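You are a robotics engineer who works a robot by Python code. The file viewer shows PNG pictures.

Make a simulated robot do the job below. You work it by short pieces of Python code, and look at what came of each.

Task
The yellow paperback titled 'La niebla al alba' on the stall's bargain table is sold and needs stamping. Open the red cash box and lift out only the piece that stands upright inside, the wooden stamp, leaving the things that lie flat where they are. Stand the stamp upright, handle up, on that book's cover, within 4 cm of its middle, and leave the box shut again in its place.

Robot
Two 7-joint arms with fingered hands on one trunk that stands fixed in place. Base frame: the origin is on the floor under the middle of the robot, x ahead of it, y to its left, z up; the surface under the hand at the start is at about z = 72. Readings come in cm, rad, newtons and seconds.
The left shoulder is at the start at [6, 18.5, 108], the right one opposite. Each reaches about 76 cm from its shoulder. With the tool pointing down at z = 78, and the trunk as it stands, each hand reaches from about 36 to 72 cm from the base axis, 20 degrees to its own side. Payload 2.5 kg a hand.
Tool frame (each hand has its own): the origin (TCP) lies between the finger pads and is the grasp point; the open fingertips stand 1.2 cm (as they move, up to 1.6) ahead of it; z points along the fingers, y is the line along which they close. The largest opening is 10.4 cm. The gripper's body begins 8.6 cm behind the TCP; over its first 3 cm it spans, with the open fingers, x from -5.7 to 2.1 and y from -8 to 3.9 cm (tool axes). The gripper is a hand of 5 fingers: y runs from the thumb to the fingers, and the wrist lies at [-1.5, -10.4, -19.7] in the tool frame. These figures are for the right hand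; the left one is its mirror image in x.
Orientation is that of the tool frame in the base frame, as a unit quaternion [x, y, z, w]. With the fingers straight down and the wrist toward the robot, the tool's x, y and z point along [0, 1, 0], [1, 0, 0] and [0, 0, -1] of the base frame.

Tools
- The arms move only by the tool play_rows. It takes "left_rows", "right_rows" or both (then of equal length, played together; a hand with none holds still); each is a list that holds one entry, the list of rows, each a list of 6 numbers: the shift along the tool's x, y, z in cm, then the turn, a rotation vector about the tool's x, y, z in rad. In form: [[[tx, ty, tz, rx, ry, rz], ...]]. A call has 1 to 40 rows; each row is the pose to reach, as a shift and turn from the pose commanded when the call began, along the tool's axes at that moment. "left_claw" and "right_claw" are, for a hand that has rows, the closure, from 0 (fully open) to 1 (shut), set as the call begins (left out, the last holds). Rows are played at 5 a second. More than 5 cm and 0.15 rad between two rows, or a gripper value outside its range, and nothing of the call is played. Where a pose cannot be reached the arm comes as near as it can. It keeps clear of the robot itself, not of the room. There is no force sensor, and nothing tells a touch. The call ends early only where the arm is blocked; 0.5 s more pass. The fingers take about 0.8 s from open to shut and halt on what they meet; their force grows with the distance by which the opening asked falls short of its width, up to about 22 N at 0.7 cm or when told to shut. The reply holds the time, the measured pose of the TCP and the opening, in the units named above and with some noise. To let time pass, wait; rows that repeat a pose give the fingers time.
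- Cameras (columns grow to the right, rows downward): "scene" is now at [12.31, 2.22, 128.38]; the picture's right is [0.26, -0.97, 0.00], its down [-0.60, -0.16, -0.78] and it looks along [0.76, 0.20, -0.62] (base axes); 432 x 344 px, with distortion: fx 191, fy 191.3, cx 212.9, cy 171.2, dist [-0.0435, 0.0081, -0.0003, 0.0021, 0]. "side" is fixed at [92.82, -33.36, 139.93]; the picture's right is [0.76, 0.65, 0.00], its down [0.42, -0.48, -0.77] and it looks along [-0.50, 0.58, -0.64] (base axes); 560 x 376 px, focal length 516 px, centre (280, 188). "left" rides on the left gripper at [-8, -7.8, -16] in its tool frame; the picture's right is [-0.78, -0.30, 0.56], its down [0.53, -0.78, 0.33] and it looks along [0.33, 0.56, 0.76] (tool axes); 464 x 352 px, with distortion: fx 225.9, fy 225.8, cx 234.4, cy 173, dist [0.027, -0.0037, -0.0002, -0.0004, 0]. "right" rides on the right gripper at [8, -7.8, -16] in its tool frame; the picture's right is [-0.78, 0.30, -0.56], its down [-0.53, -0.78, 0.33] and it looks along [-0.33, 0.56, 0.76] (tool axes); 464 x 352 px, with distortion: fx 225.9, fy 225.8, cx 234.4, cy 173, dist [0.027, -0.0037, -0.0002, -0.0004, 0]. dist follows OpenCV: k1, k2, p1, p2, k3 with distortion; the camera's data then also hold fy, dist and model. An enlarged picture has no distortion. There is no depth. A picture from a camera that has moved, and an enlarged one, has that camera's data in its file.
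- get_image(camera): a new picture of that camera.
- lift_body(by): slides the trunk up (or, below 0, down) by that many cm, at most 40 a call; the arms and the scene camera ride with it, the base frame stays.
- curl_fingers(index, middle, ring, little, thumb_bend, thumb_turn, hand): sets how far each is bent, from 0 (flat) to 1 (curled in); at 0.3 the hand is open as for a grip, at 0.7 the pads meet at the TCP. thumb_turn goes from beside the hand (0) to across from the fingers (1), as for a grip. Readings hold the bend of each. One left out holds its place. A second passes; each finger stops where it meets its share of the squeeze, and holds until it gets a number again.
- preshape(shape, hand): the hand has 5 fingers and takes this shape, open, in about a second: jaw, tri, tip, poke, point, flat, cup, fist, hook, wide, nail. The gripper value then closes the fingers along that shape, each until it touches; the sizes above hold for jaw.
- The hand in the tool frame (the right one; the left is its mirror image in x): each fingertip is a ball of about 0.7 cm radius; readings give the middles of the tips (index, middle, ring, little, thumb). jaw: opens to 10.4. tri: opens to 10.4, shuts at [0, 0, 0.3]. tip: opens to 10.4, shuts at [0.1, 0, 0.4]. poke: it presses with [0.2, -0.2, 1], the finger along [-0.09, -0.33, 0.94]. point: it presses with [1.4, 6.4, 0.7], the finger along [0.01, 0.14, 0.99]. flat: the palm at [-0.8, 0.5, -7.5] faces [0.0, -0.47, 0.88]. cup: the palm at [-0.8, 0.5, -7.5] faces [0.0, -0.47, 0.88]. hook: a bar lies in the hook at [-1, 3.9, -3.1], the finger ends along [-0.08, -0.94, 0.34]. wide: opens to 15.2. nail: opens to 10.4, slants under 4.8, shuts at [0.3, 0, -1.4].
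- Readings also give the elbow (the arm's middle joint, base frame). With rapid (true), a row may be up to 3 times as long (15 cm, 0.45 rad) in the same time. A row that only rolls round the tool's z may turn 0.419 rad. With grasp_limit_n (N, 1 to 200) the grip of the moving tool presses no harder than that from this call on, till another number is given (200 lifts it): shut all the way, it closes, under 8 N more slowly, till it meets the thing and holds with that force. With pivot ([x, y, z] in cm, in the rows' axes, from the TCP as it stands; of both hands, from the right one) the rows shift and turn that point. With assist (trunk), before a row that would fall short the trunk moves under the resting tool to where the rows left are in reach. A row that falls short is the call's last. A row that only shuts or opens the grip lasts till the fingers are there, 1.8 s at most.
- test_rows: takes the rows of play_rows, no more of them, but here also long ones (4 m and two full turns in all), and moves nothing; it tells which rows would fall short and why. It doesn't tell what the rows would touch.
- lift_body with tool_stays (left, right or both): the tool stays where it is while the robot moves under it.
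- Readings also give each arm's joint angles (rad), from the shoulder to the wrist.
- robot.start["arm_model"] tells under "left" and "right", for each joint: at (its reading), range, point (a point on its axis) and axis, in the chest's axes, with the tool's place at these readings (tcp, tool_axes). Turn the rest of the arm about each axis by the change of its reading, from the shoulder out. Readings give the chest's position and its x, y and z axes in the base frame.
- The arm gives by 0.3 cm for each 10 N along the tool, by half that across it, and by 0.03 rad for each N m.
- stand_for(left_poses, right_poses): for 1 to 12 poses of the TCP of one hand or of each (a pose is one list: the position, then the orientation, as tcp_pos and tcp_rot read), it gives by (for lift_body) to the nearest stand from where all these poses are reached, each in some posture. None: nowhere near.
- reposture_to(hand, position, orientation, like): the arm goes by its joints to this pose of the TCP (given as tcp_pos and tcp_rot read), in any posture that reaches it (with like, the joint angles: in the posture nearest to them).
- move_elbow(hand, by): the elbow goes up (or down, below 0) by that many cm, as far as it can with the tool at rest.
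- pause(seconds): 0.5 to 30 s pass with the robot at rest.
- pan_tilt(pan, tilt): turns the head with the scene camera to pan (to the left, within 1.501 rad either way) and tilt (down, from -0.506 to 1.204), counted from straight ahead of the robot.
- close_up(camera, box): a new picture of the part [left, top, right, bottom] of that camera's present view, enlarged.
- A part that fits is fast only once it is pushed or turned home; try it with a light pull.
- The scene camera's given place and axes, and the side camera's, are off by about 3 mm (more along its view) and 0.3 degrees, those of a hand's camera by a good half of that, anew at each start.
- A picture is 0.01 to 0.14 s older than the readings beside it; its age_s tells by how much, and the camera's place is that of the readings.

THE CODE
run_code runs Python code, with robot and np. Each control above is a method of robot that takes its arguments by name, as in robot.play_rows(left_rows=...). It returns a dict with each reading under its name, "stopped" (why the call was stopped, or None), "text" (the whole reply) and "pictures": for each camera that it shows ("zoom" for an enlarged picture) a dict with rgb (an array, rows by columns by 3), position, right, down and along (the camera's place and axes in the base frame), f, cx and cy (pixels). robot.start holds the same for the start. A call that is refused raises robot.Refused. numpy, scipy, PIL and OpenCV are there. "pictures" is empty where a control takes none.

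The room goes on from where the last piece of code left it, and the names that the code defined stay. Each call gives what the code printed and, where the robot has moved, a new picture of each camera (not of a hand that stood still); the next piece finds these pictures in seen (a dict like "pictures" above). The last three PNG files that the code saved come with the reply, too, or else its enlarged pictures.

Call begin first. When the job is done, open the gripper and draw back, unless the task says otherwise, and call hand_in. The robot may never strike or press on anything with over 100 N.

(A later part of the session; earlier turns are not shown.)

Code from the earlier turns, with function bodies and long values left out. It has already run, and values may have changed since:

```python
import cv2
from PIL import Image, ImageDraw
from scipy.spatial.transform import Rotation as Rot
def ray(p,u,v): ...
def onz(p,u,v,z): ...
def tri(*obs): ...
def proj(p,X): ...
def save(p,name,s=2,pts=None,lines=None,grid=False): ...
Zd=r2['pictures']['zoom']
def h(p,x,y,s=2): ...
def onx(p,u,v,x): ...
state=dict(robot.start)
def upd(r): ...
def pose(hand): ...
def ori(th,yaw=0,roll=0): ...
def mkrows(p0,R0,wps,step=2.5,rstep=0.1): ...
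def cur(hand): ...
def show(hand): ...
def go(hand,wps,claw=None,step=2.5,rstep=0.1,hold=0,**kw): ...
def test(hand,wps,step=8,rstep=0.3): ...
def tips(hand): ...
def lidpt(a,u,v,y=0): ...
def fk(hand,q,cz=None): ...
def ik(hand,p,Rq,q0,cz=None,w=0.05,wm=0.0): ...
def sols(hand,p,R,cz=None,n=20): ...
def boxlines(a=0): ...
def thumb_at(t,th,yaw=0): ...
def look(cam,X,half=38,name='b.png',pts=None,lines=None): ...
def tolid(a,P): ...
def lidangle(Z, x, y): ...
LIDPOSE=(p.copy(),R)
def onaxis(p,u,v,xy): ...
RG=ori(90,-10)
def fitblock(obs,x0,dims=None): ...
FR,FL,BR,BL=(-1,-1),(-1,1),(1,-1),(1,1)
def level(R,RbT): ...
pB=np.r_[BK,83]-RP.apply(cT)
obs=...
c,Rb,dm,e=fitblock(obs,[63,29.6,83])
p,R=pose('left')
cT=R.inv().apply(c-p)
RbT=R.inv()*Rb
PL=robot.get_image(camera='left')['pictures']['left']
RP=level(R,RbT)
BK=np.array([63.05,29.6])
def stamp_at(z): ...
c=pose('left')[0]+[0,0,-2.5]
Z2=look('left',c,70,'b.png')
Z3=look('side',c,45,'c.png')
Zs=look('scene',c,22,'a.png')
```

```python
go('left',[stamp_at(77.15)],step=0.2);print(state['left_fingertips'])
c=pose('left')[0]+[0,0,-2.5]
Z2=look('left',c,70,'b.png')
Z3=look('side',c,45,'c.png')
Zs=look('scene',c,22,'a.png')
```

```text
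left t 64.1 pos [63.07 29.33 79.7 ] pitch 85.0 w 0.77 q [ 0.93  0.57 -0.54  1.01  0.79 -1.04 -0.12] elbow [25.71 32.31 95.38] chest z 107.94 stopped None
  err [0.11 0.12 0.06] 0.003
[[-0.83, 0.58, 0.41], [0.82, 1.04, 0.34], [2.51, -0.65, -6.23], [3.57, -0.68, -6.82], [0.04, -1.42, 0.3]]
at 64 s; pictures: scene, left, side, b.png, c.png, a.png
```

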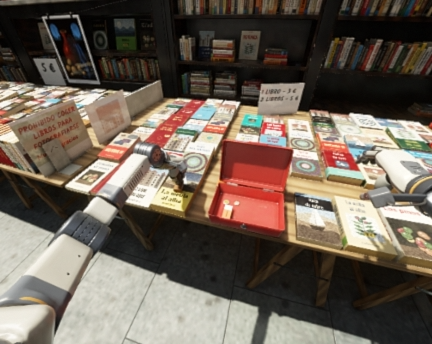

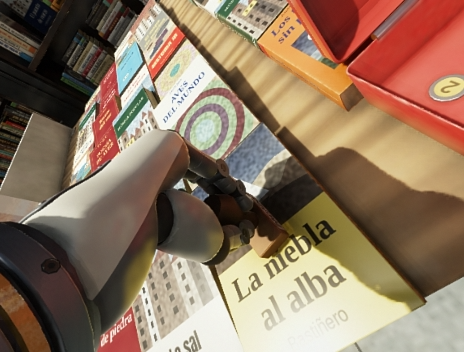

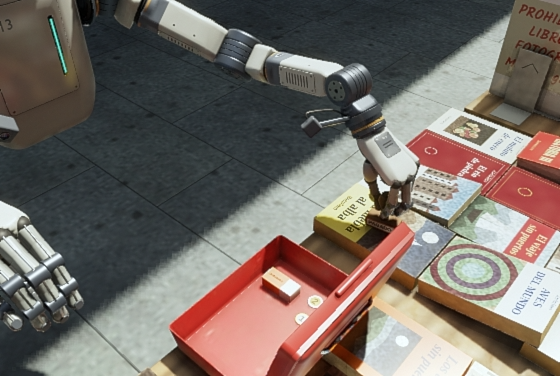

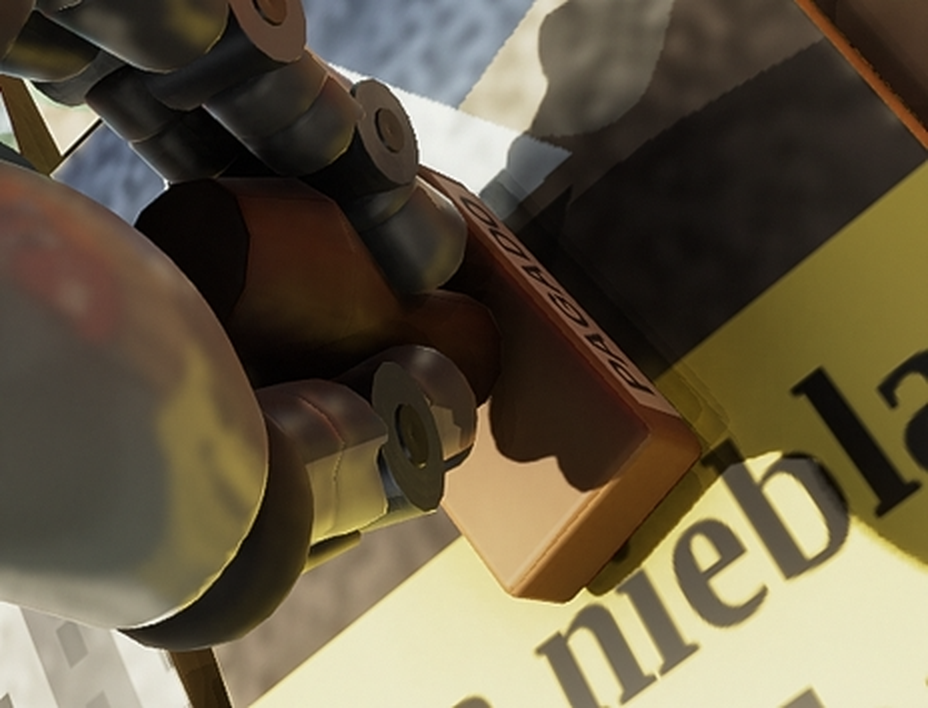

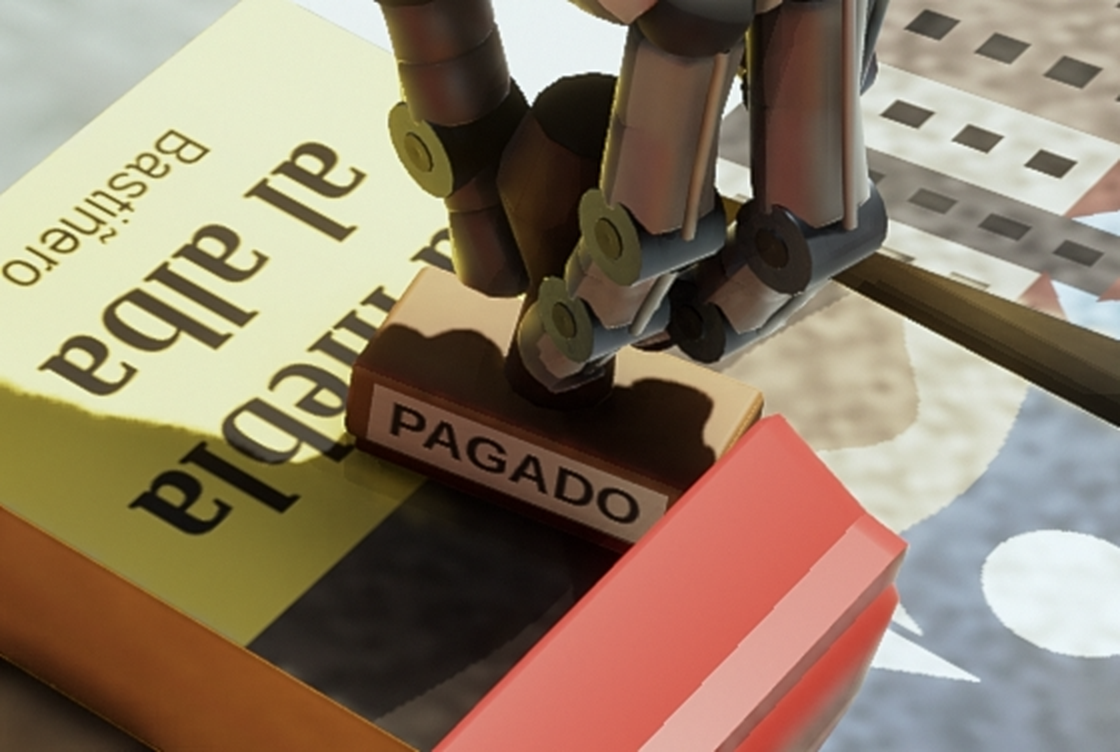

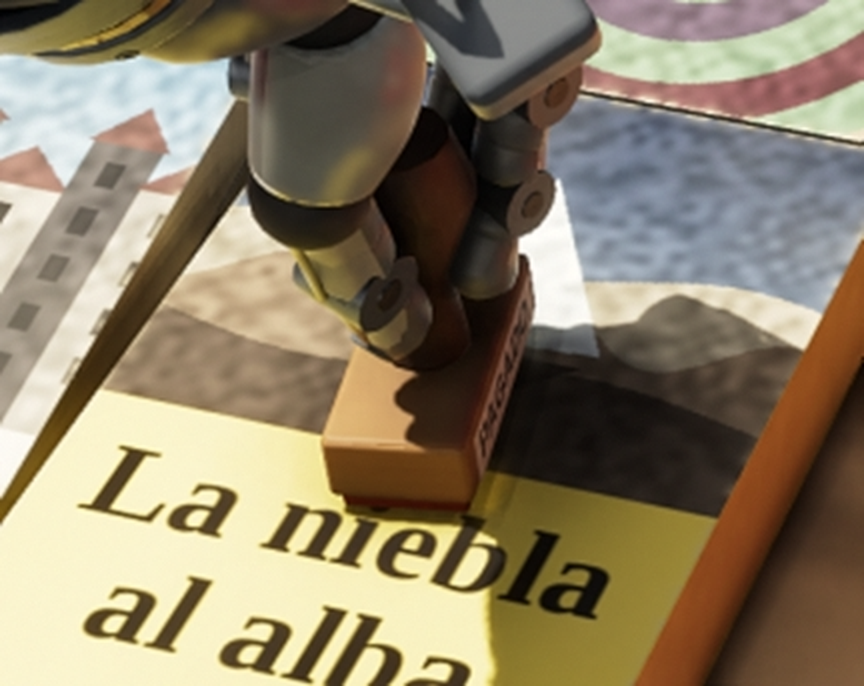

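```python
go('left',[stamp_at(76.95)],step=0.1)
p,R=cur('left')
for cl in (0.85,0.72,0.4):
    go('left',[(p,R)],claw=cl,hold=2)
print(tips('left'))
c=pose('left')[0]+[0,0,-2.5]
Z2=look('left',c,70,'b.png')
Z3=look('side',c,45,'c.png')
```

```text
left t 65.0 pos [63.09 29.17 79.54] pitch 84.9 w 0.66 q [ 0.94  0.57 -0.54  1.    0.79 -1.03 -0.12] elbow [25.73 32.17 95.44] chest z 107.94 stopped None
  err [ 0.13 -0.04  0.1 ] 0.003
left t 66.7 pos [63.07 29.13 79.28] pitch 84.9 w 1.66 q [ 0.93  0.57 -0.54  1.    0.79 -1.03 -0.12] elbow [26.   32.19 95.48] chest z 107.93 stopped None
  err [ 0.11 -0.08 -0.16] 0.003
left t 67.6 pos [63.08 29.14 79.29] pitch 84.9 w 2.96 q [ 0.93  0.57 -0.54  1.    0.79 -1.03 -0.12] elbow [26.   32.19 95.48] chest z 107.93 stopped None
  err [ 0.12 -0.07 -0.15] 0.003
left t 69.0 pos [63.08 29.14 79.29] pitch 84.9 w 6.12 q [ 0.93  0.57 -0.54  1.    0.79 -1.03 -0.12] elbow [26.   32.19 95.48] chest z 107.93 stopped None
  err [ 0.12 -0.07 -0.15] 0.003
[[66.68 27.59 79.18]
 [67.04 29.21 79.1 ]
 [62.37 31.42 84.9 ]
 [62.3  32.53 85.6 ]
 [59.29 29.83 78.8 ]]
at 69 s; pictures: scene, left, side, b.png, c.png
```

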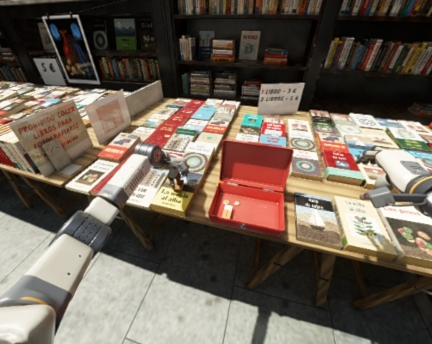

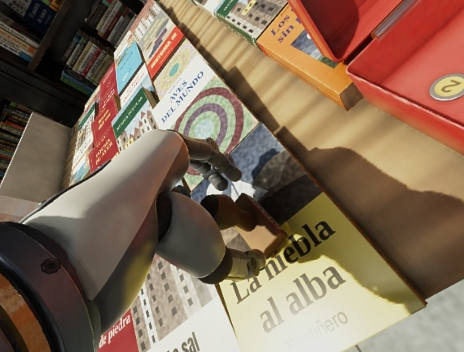

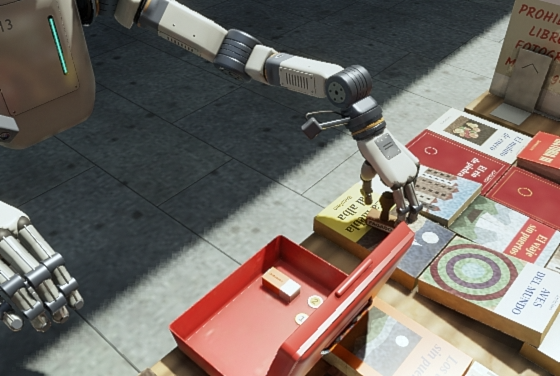

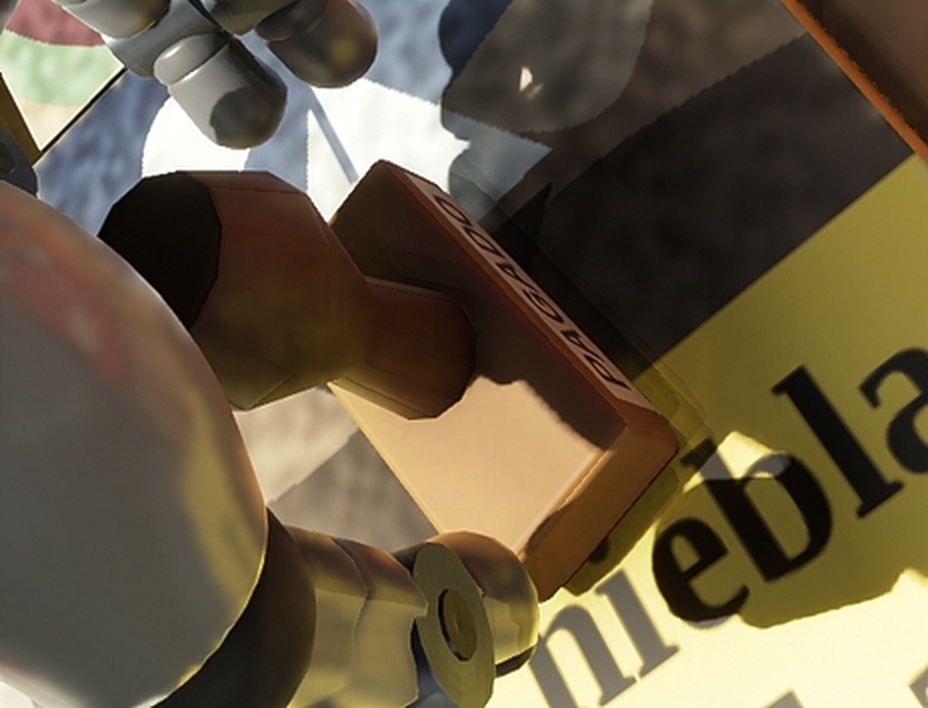

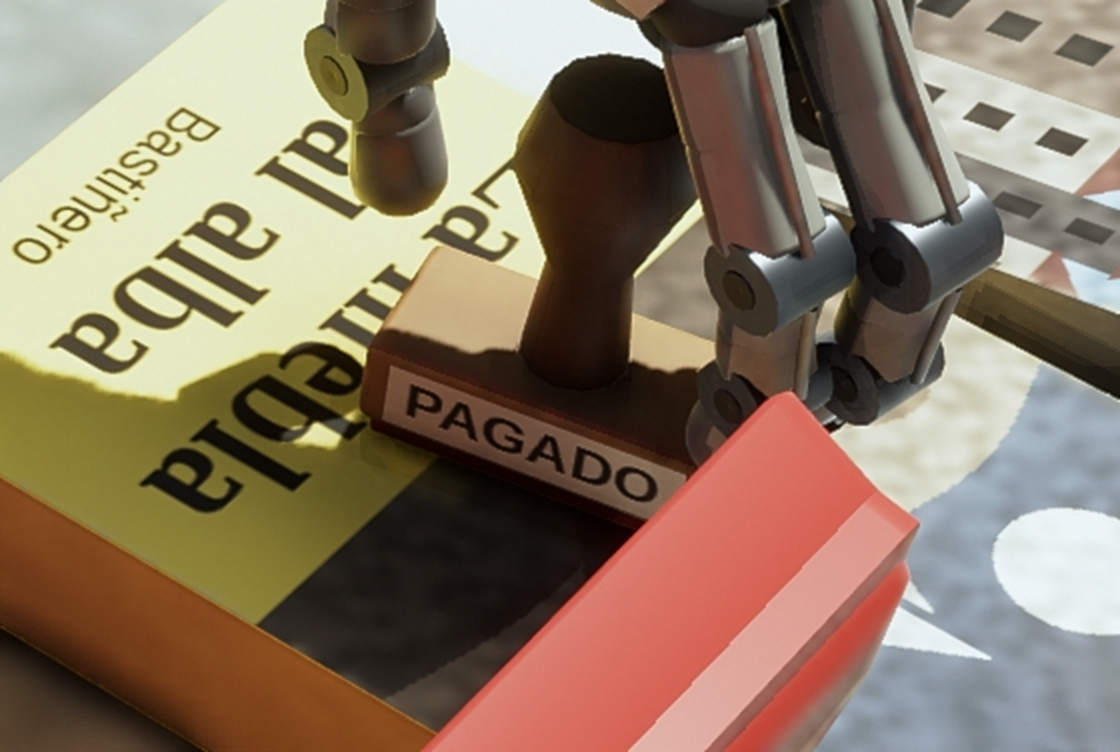

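```python
p,R=cur('left')
go('left',[(p+[0,0,6],R),(p+[0,0,13],R)],step=1.2)
go('left',[((47,30,97),ori(80,-60))],claw=0.0,step=2.5)
Zs=look('scene',[63,29.6,77],28,'a.png',pts=[[63.05,29.6,75.4]])
Z3=look('side',[63,29.6,77],70,'c.png',pts=[[63.05,29.6,75.4]])
Z2=look('left',[60,2,80],80,'b.png',lines=boxlines(105))
```

```text
left t 71.7 pos [63.07 29.27 92.36] pitch 84.9 w 6.12 q [ 1.18  0.59 -0.52  1.07  0.81 -1.33 -0.09] elbow [ 28.02  32.68 100.61] chest z 107.93 stopped None
  err [ 0.11  0.06 -0.08] 0.003
left t 73.9 pos [47.18 29.8  96.96] pitch 79.9 w 9.72 q [ 0.9   0.93 -0.18  1.39  1.63 -1.71 -0.8 ] elbow [20.35 39.87 99.29] chest z 108.43 stopped None
  err [ 0.18 -0.2  -0.04] 0.007
at 79 s; pictures: scene, left, side, a.png, c.png, b.png
```

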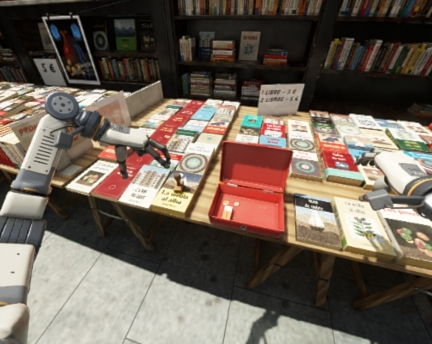

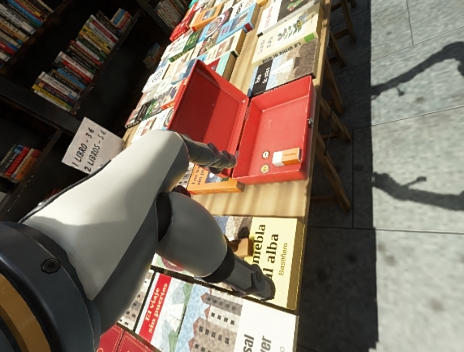

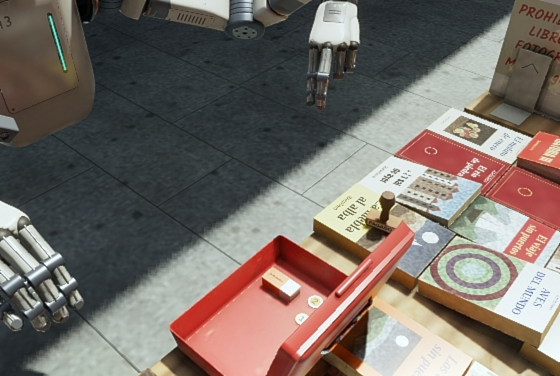

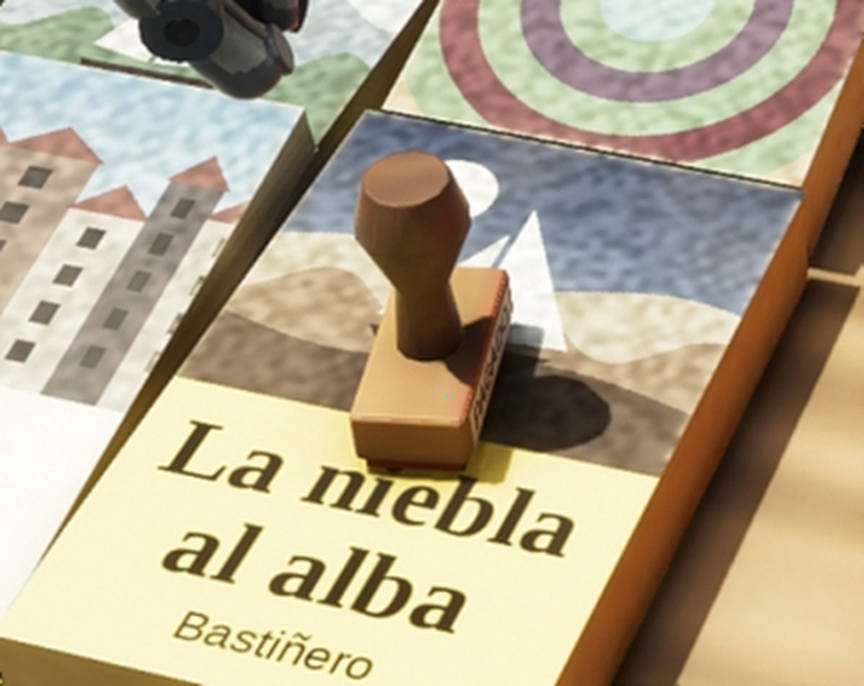

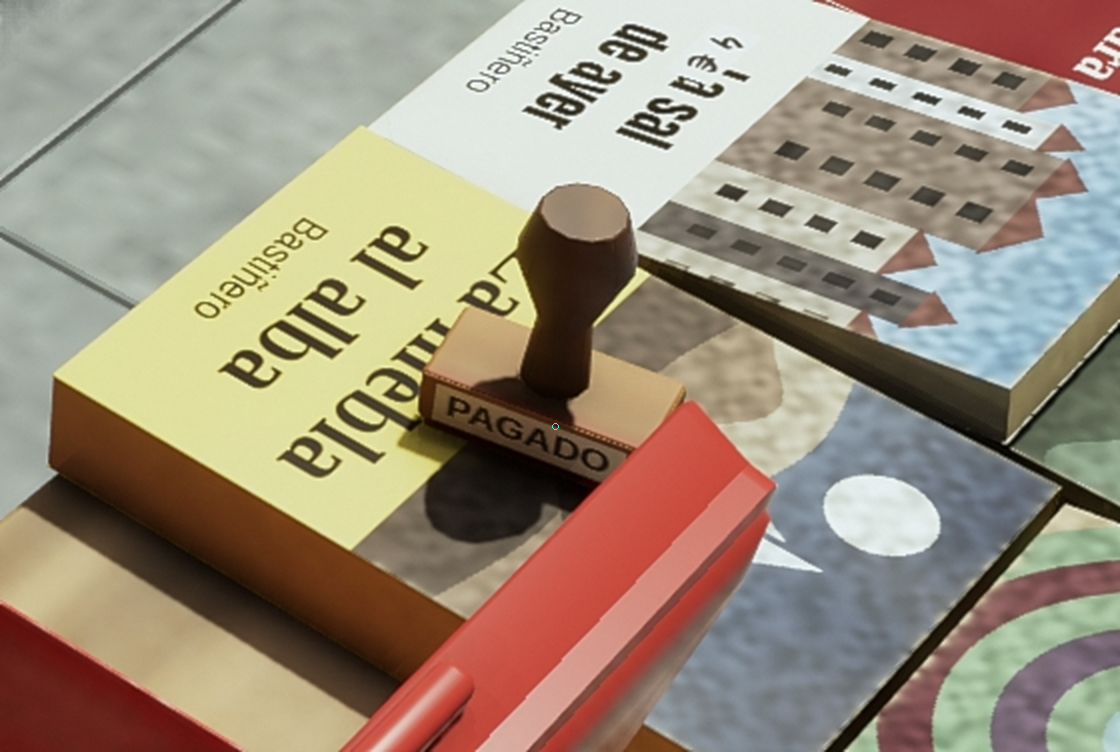

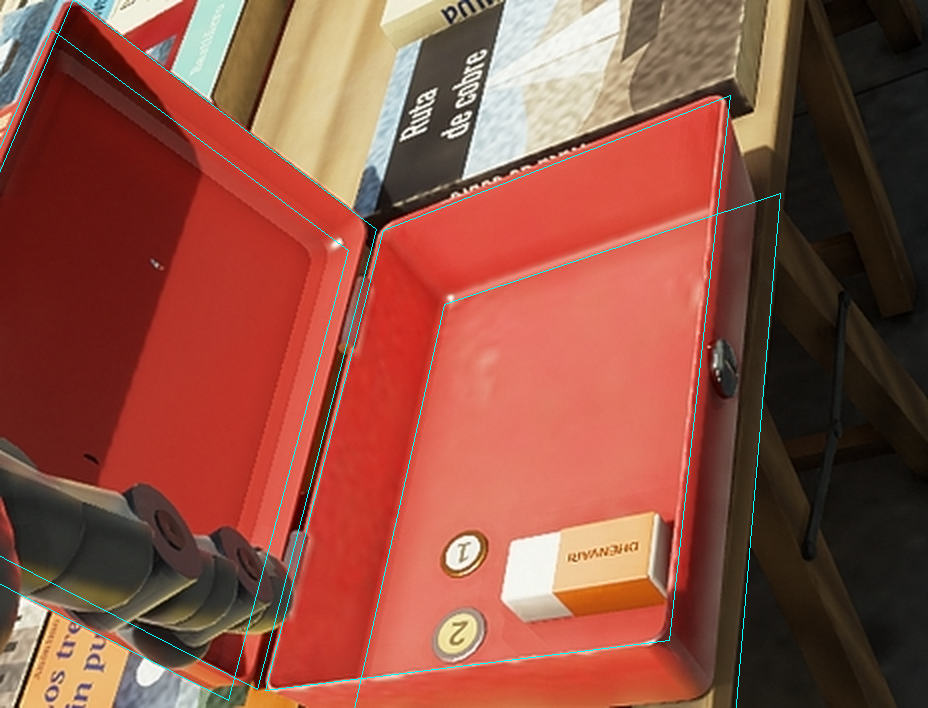

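```python
pL,RL=LIDPOSE;pL2=pL+np.array([-0.4,0,0.0])
go('right',[((62,-14,101),ori(55,5)),(pL2+RL.apply([0,0,-8]),RL)],step=2.5)
go('right',[(pL2,RL)],step=1.0);print(tolid(105,tips('right')))
go('right',[(pL2,RL)],claw=0.4,hold=2);print(tolid(105,tips('right')))
upd(robot.curl_fingers(index=0.68,middle=0.68,ring=0.68,little=0.55,hand='right'));upd(robot.pause(seconds=1.5))
print(tolid(105,tips('right')),state['right_fingertips'],state['right_bend'])
Z2=look('left',tips('right')[4]+[0,0,2],50,'b.png')
Z3=look('side',[66,2,84],130,'c.png')
```

```text
right t 83.9 pos [70.99 -4.67 97.85] pitch 56.9 w 7.2 q [ 1.18  0.15 -0.76  1.12  0.17 -0.94  0.64] elbow [ 31.45 -20.95  99.14] chest z 108.43 stopped None
  err [-0.22  0.01  0.2 ] 0.003
right t 86.3 pos [75.46 -4.25 90.9 ] pitch 56.8 w 7.2 q [ 1.22 -0.01 -0.77  0.6   0.1  -0.56  0.66] elbow [ 31.95 -16.67 100.61] chest z 108.43 stopped None
  err [-0.09  0.05 -0.04] 0.005
[[17.57  6.29 -3.36]
 [17.66  6.44 -4.99]
 [17.96  6.33 -6.65]
 [19.    5.54 -8.27]
 [11.13  0.56 -4.54]]
right t 87.6 pos [75.44 -4.23 90.89] pitch 56.9 w 6.19 q [ 1.22 -0.01 -0.77  0.61  0.09 -0.56  0.66] elbow [ 31.95 -16.67 100.61] chest z 108.43 stopped None
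  err [-0.11  0.07 -0.05] 0.005
[[17.12  5.96 -3.31]
 [17.24  6.15 -4.97]
 [17.53  5.94 -6.62]
 [18.55  5.36 -8.13]
 [11.56  0.76 -4.52]]
[[15.09  4.07 -3.55]
 [15.15  4.21 -5.24]
 [15.45  4.06 -6.81]
 [17.6   4.62 -8.31]
 [11.55  0.76 -4.53]] [[0.6, 1.02, 0.37], [-1.1, 1.03, 0.36], [-2.66, 1.03, -0.02], [-4.26, 2.89, -1.11], [-0.01, -3.89, 0.24]] [0.67, 0.68, 0.68, 0.55, 0.52, 1.0]
at 95 s; pictures: scene, right, side, b.png, c.png
```

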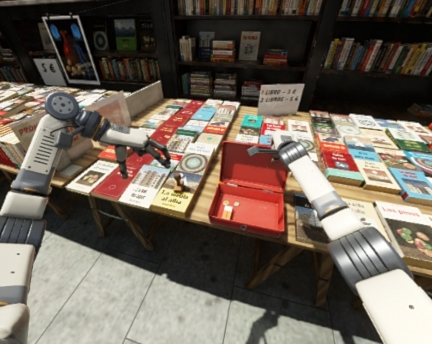

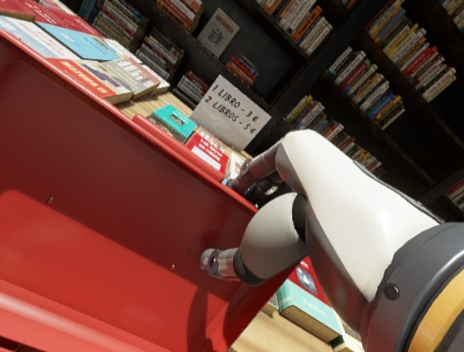

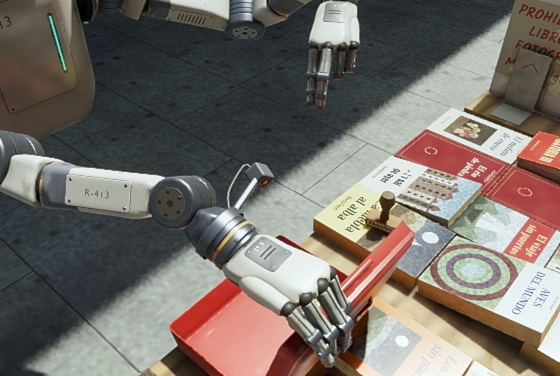

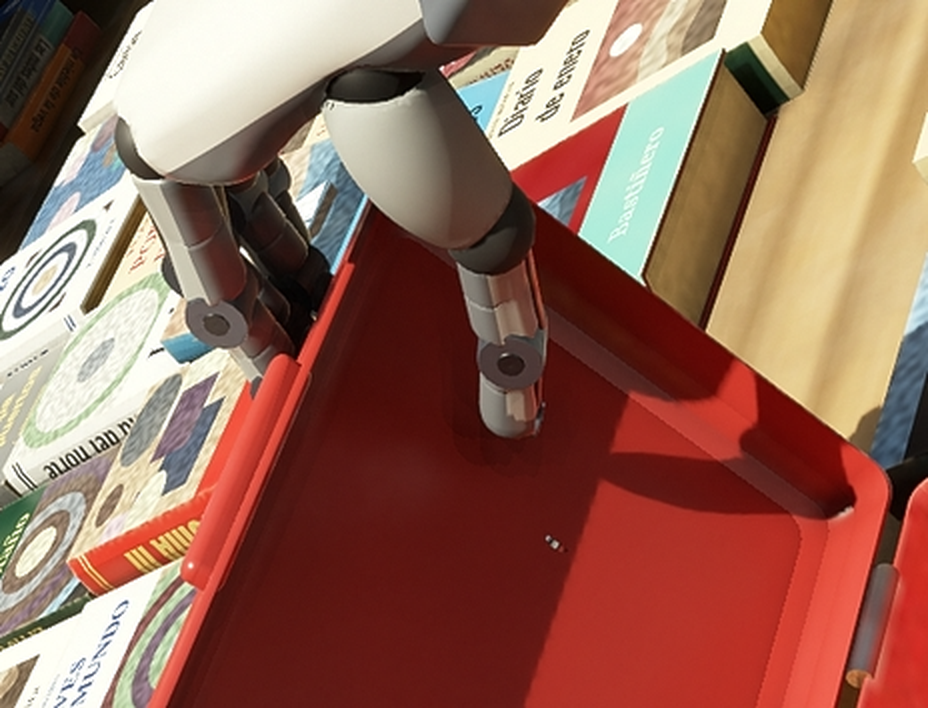

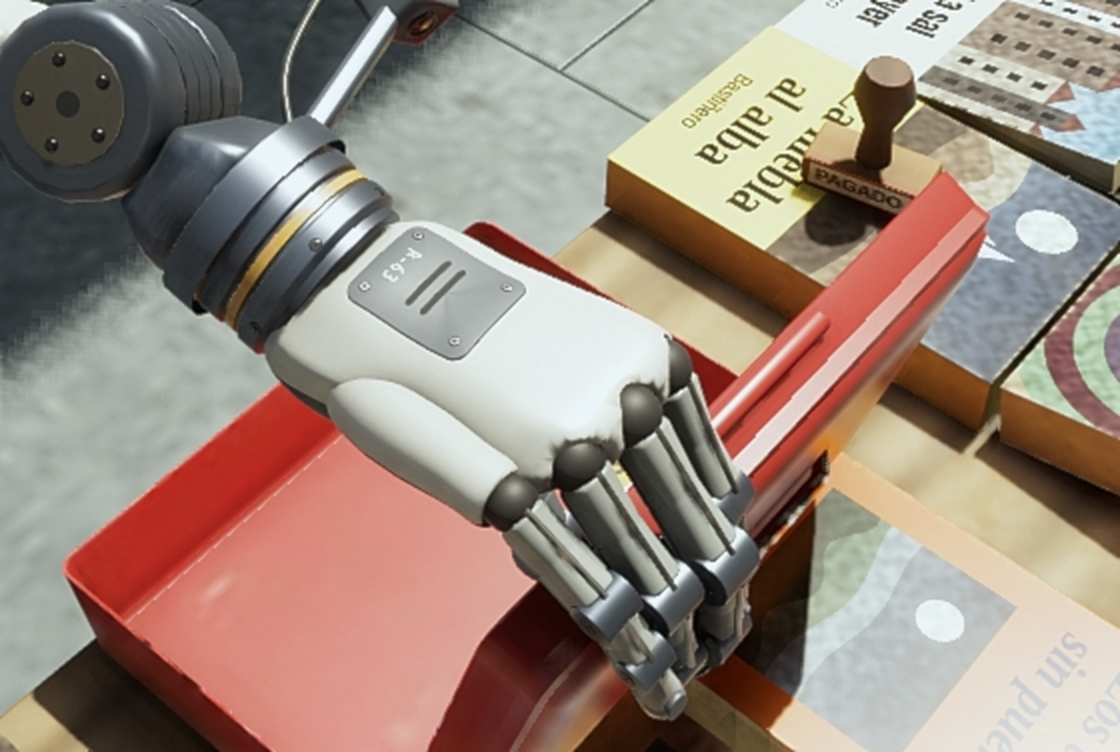

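```python
TH=np.array([0.0,-3.87,0.26])
upd(robot.curl_fingers(index=0.71,middle=0.71,ring=0.71,little=0.55,hand='right'))
wp=[thumb_at(lidpt(a,u,v,y),th,yw) for a,u,v,y,th,yw in [(100,11.9,0.9,-4.5,57,2),(96,12.2,1.0,-4.4,57,0),(87,12.5,1.0,-4.0,53,0),(80,12.6,1.0,-3.6,49,0),(73,12.7,1.0,-3.2,44,0),(66,12.9,1.1,-2.8,39,0),(60,13.6,1.0,-2.2,34,0)]]
go('right',wp,step=0.5);print(tolid(60,tips('right')))
Z2=look('left',tips('right')[4]+[0,0,2],50,'b.png')
Z3=look('side',[62,2,84],130,'c.png',lines=boxlines(60))
```

```text
right t 104.0 pos [64.53 -2.22 93.17] pitch 34.1 w 2.91 q [ 0.74  0.19 -0.85  1.52 -0.7  -0.88  1.22] elbow [ 25.08 -22.15  89.36] chest z 108.06 stopped None
  err [-0.08 -0.02 -0.06] 0.005
[[15.48  4.69 -1.63]
 [15.54  4.74 -3.24]
 [15.78  4.72 -4.94]
 [17.76  6.38 -6.49]
 [13.49  0.84 -2.26]]
at 107 s; pictures: scene, right, side, b.png, c.png
```

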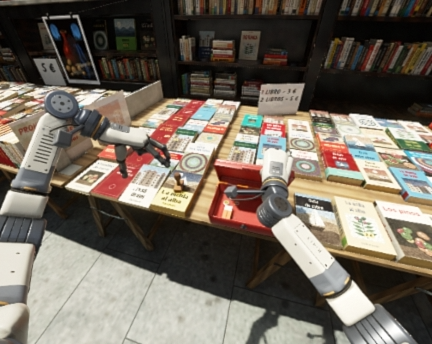

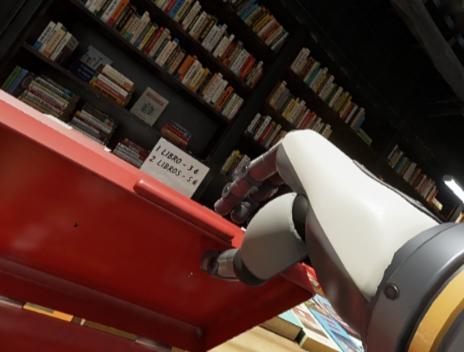

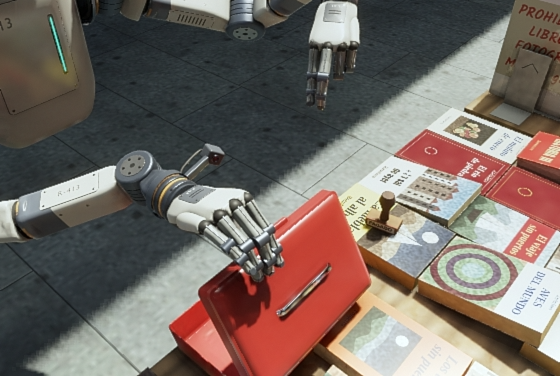

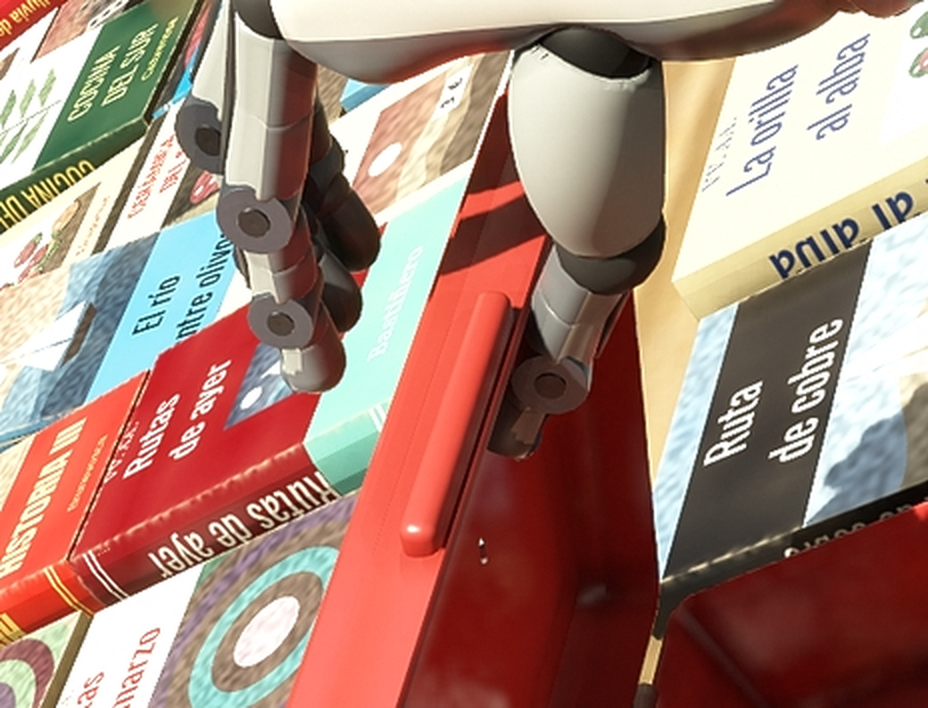

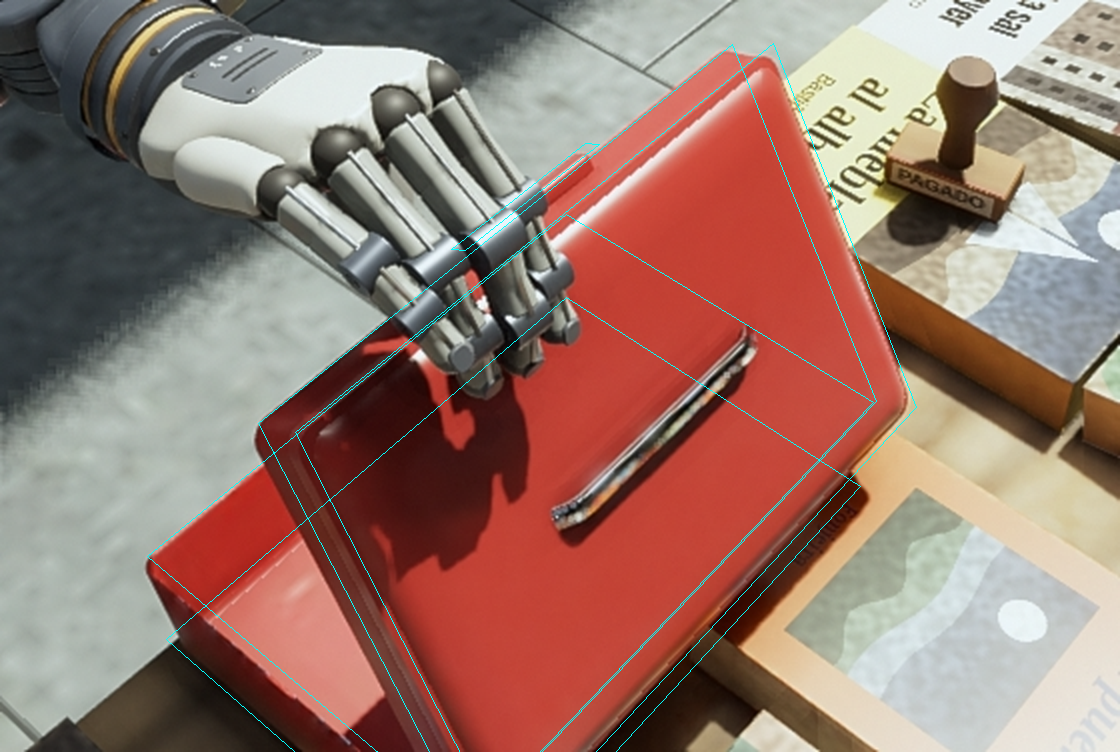

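```python
p,R=cur('right');go('right',[(p,R)],claw=0.4,hold=3);print(state['right_fingertips'])
wp=[thumb_at(lidpt(a,u,v,y),th) for a,u,v,y,th in [(49,14.6,0.5,-1.3,27),(41,15.3,0.0,-0.8,23),(33,16.0,-0.4,-0.4,20),(25,16.5,-0.55,-0.2,18),(20,16.75,-0.55,-0.2,17),(16,17.0,-0.55,-0.2,17),(12,17.2,-0.55,-0.2,17),(8,17.4,-0.55,-0.2,17)]]
go('right',wp,step=0.7);print(tips('right'))
Z1=look('right',tips('right')[4],70,'a.png')
Z2=look('left',tips('right')[4],38,'b.png')
```

```text
right t 110.5 pos [64.63 -2.19 93.29] pitch 34.1 w 6.23 q [ 0.74  0.19 -0.85  1.52 -0.7  -0.89  1.22] elbow [ 25.08 -22.15  89.36] chest z 108.06 stopped None
  err [0.02 0.01 0.06] 0.005
[[0.57, 3.72, 0.34], [-1.03, 3.76, 0.45], [-2.7, 3.89, 0.06], [-4.18, 4.09, -1.23], [-0.04, -3.96, 0.33]]
right t 117.2 pos [52.05 -0.27 83.16] pitch 17.3 w 6.42 q [ 0.36  0.25 -1.11  1.51 -1.58 -1.11  1.87] elbow [ 16.27 -23.63  83.69] chest z 108.05 stopped None
  err [-0.13 -0.07 -0.09] 0.005
[[53.48  0.3  86.61]
 [53.6  -1.3  86.62]
 [53.26 -2.97 86.86]
 [52.09 -4.45 87.43]
 [51.2  -0.19 79.24]]
at 121 s; pictures: scene, right, side, a.png, b.png
```

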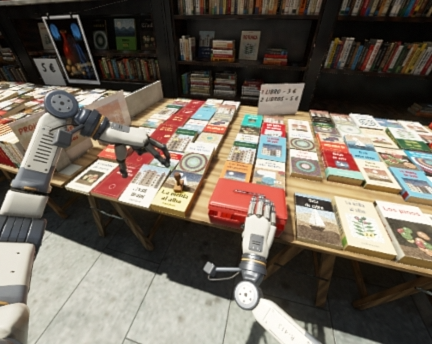

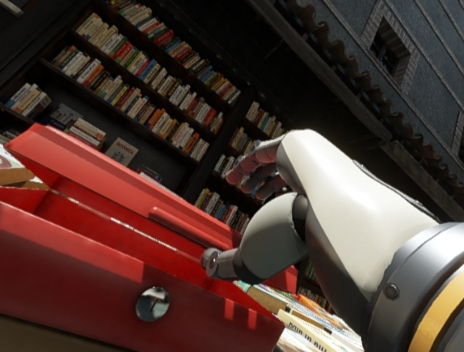

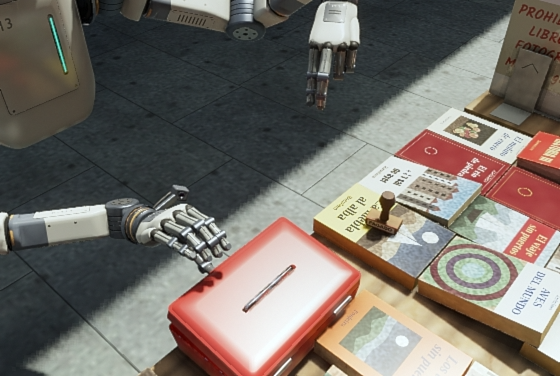

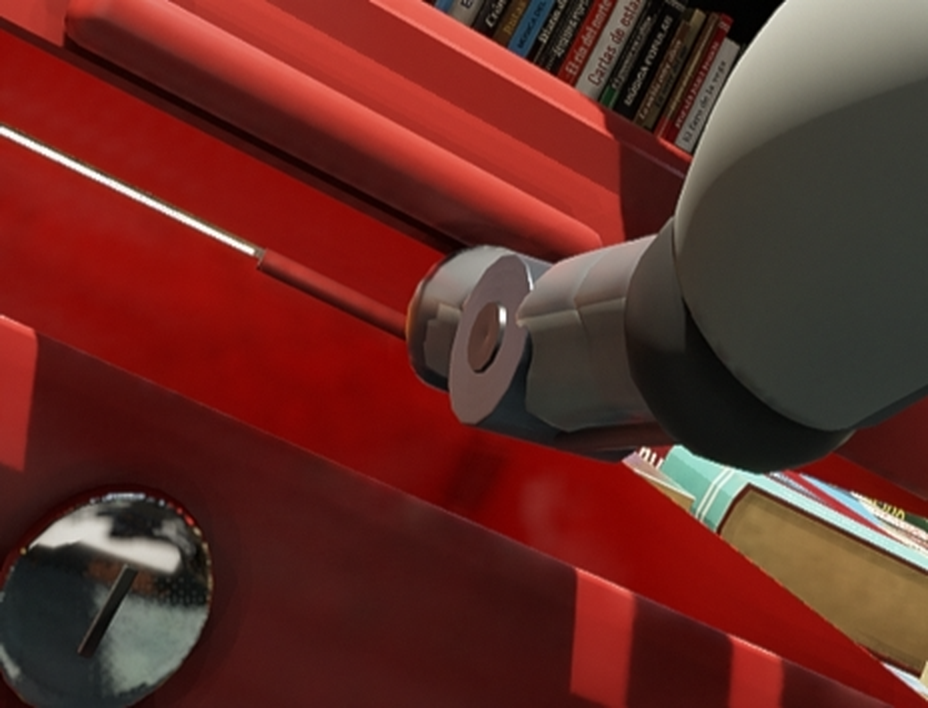

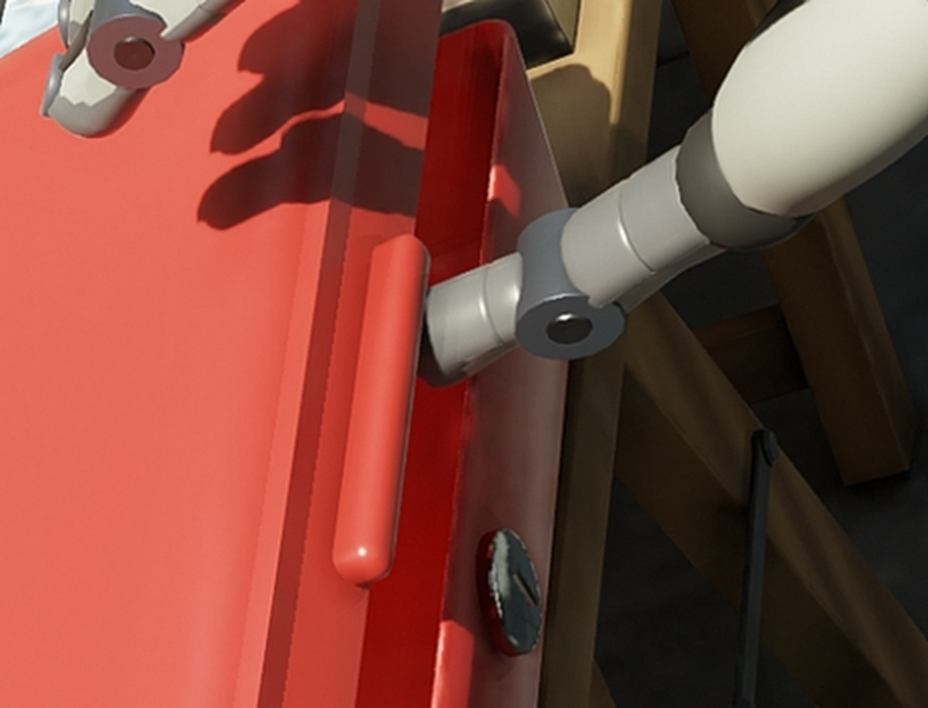

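```python
go('right',[thumb_at((50.95,-0.25,78.4),17),thumb_at((50.85,-0.3,77.6),17),thumb_at((50.8,-0.3,76.6),17)],step=0.25);print(tips('right'))
go('right',[thumb_at((46.5,-0.3,76.6),17)],step=1.0)
Z1=look('right',[51.7,2,77],100,'a.png')
Z2=look('left',[58,2,78],60,'b.png',lines=boxlines(0))
```

```text
right t 126.1 pos [51.6  -0.25 80.9 ] pitch 16.5 w 6.02 q [ 0.35  0.23 -1.14  1.42 -1.65 -1.15  1.98] elbow [ 16.07 -22.74  83.15] chest z 108.01 stopped None
  err [-0.08  0.05  0.52] 0.011
[[52.98  0.3  84.37]
 [53.1  -1.3  84.37]
 [52.76 -2.98 84.59]
 [51.58 -4.46 85.14]
 [51.05 -0.28 77.83]]
right t 127.8 pos [47.34 -0.39 80.04] pitch 17.3 w 6.28 q [ 0.27  0.28 -1.19  1.53 -1.66 -1.22  1.91] elbow [ 13.55 -24.2   82.61] chest z 108.06 stopped None
  err [-0.04 -0.09 -0.34] 0.011
at 131 s; pictures: scene, right, side, a.png, b.png
```

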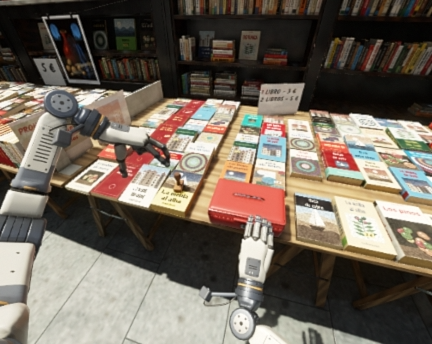

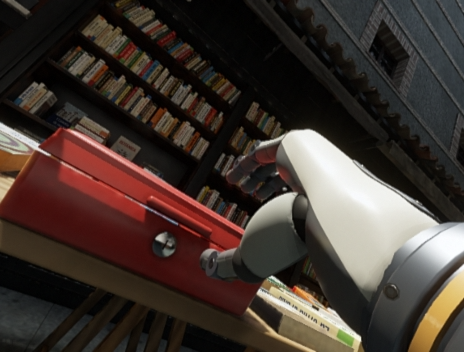

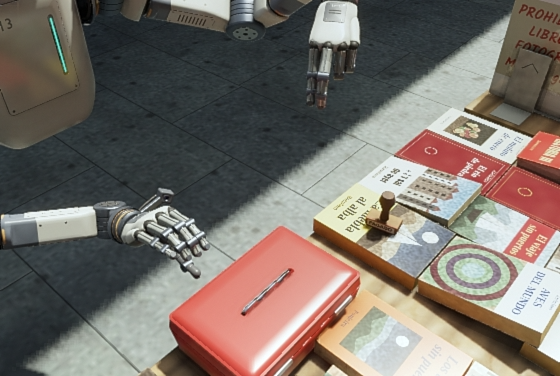

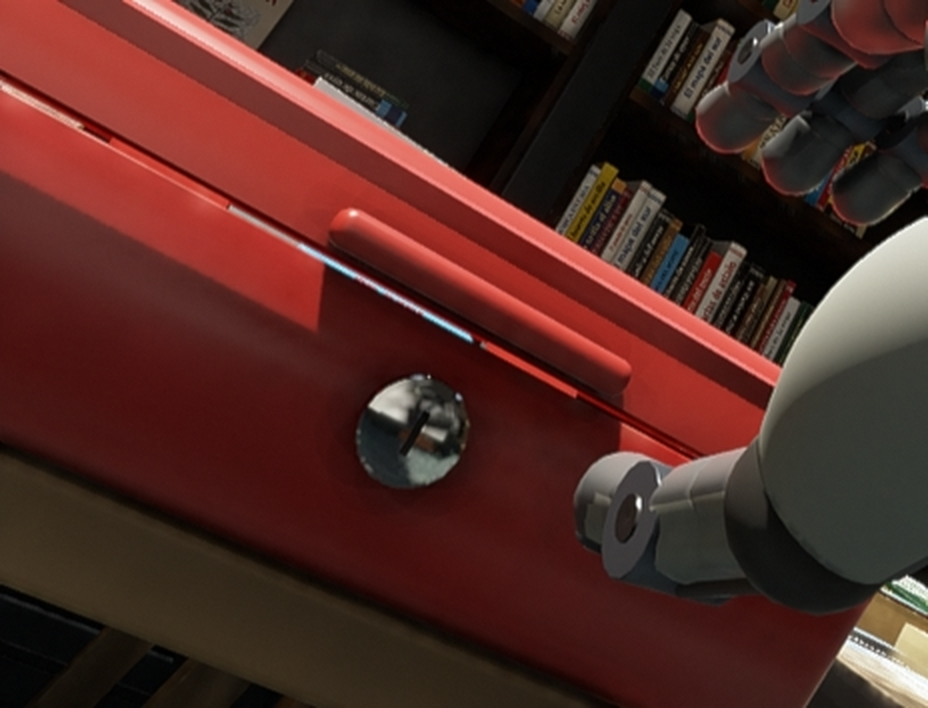

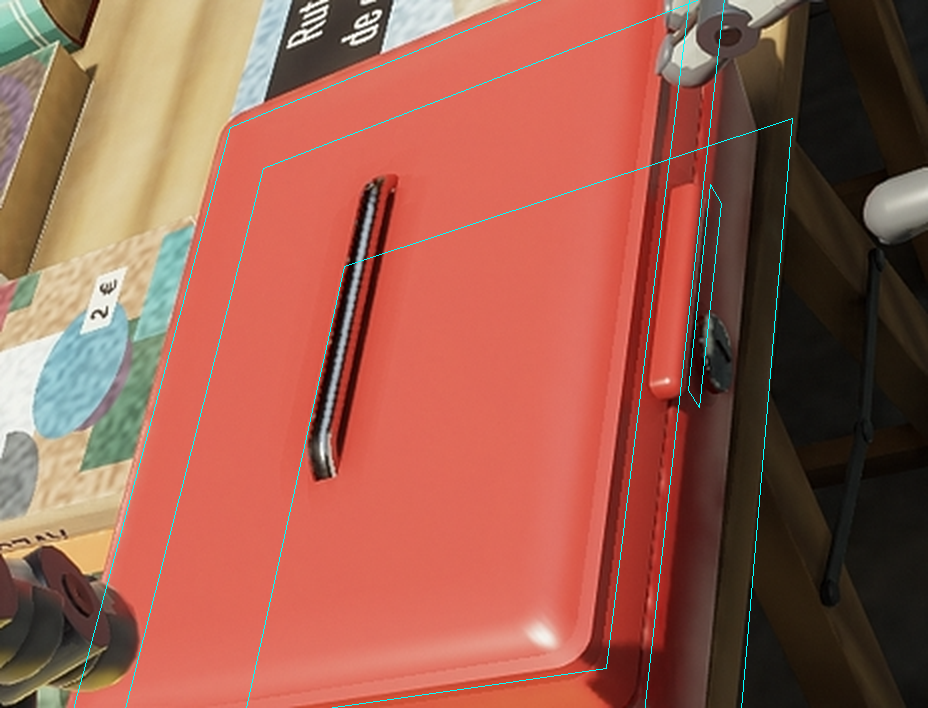

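```python
go('right',[((43,-6,82),ori(22)),((45,-20,90),ori(35,0))],claw=0.0,step=2.5)
upd(robot.pause(seconds=2))
Zd2=robot.close_up(camera='side',box=[150,210,380,376])['pictures']['zoom']
a=np.array(Zd['rgb']).astype(float);b=np.array(Zd2['rgb']).astype(float)
Image.fromarray(np.hstack([a,b]).astype(np.uint8)).save('a.png')
# box shift in the fixed camera, from the handle and a corner
for nm,(x,y) in {'handle':(283,185),'cornerFR':(75,250),'cornerBL':(480,150)}.items():
    g=lambda im:cv2.cvtColor(im.astype(np.uint8),cv2.COLOR_RGB2GRAY)
    w=60 if nm=='handle' else 25
    m=cv2.matchTemplate(g(b)[y-w-15:y+w+15,x-w-15:x+w+15],g(a)[y-w:y+w,x-w:x+w],cv2.TM_CCOEFF_NORMED);print(nm,np.array(cv2.minMaxLoc(m)[3])-15,m.max())
Z3=look('side',[63,29.6,77],70,'c.png')
Zs=look('scene',[60,16,77],65,'b.png')
```

```text
right t 135.5 pos [ 45.35 -20.02  89.87] pitch 35.3 w 9.68 q [ 0.15  1.19 -0.8   2.39 -0.82 -1.05  1.72] elbow [  8.98 -43.03  97.1 ] chest z 108.04 stopped None
  err [ 0.35 -0.02 -0.13] 0.008
handle [2 0] 0.96608037
cornerFR [2 0] 0.99508476
cornerBL [1 0] 0.98683906
at 142 s; pictures: scene, right, side, a.png, c.png, b.png
```

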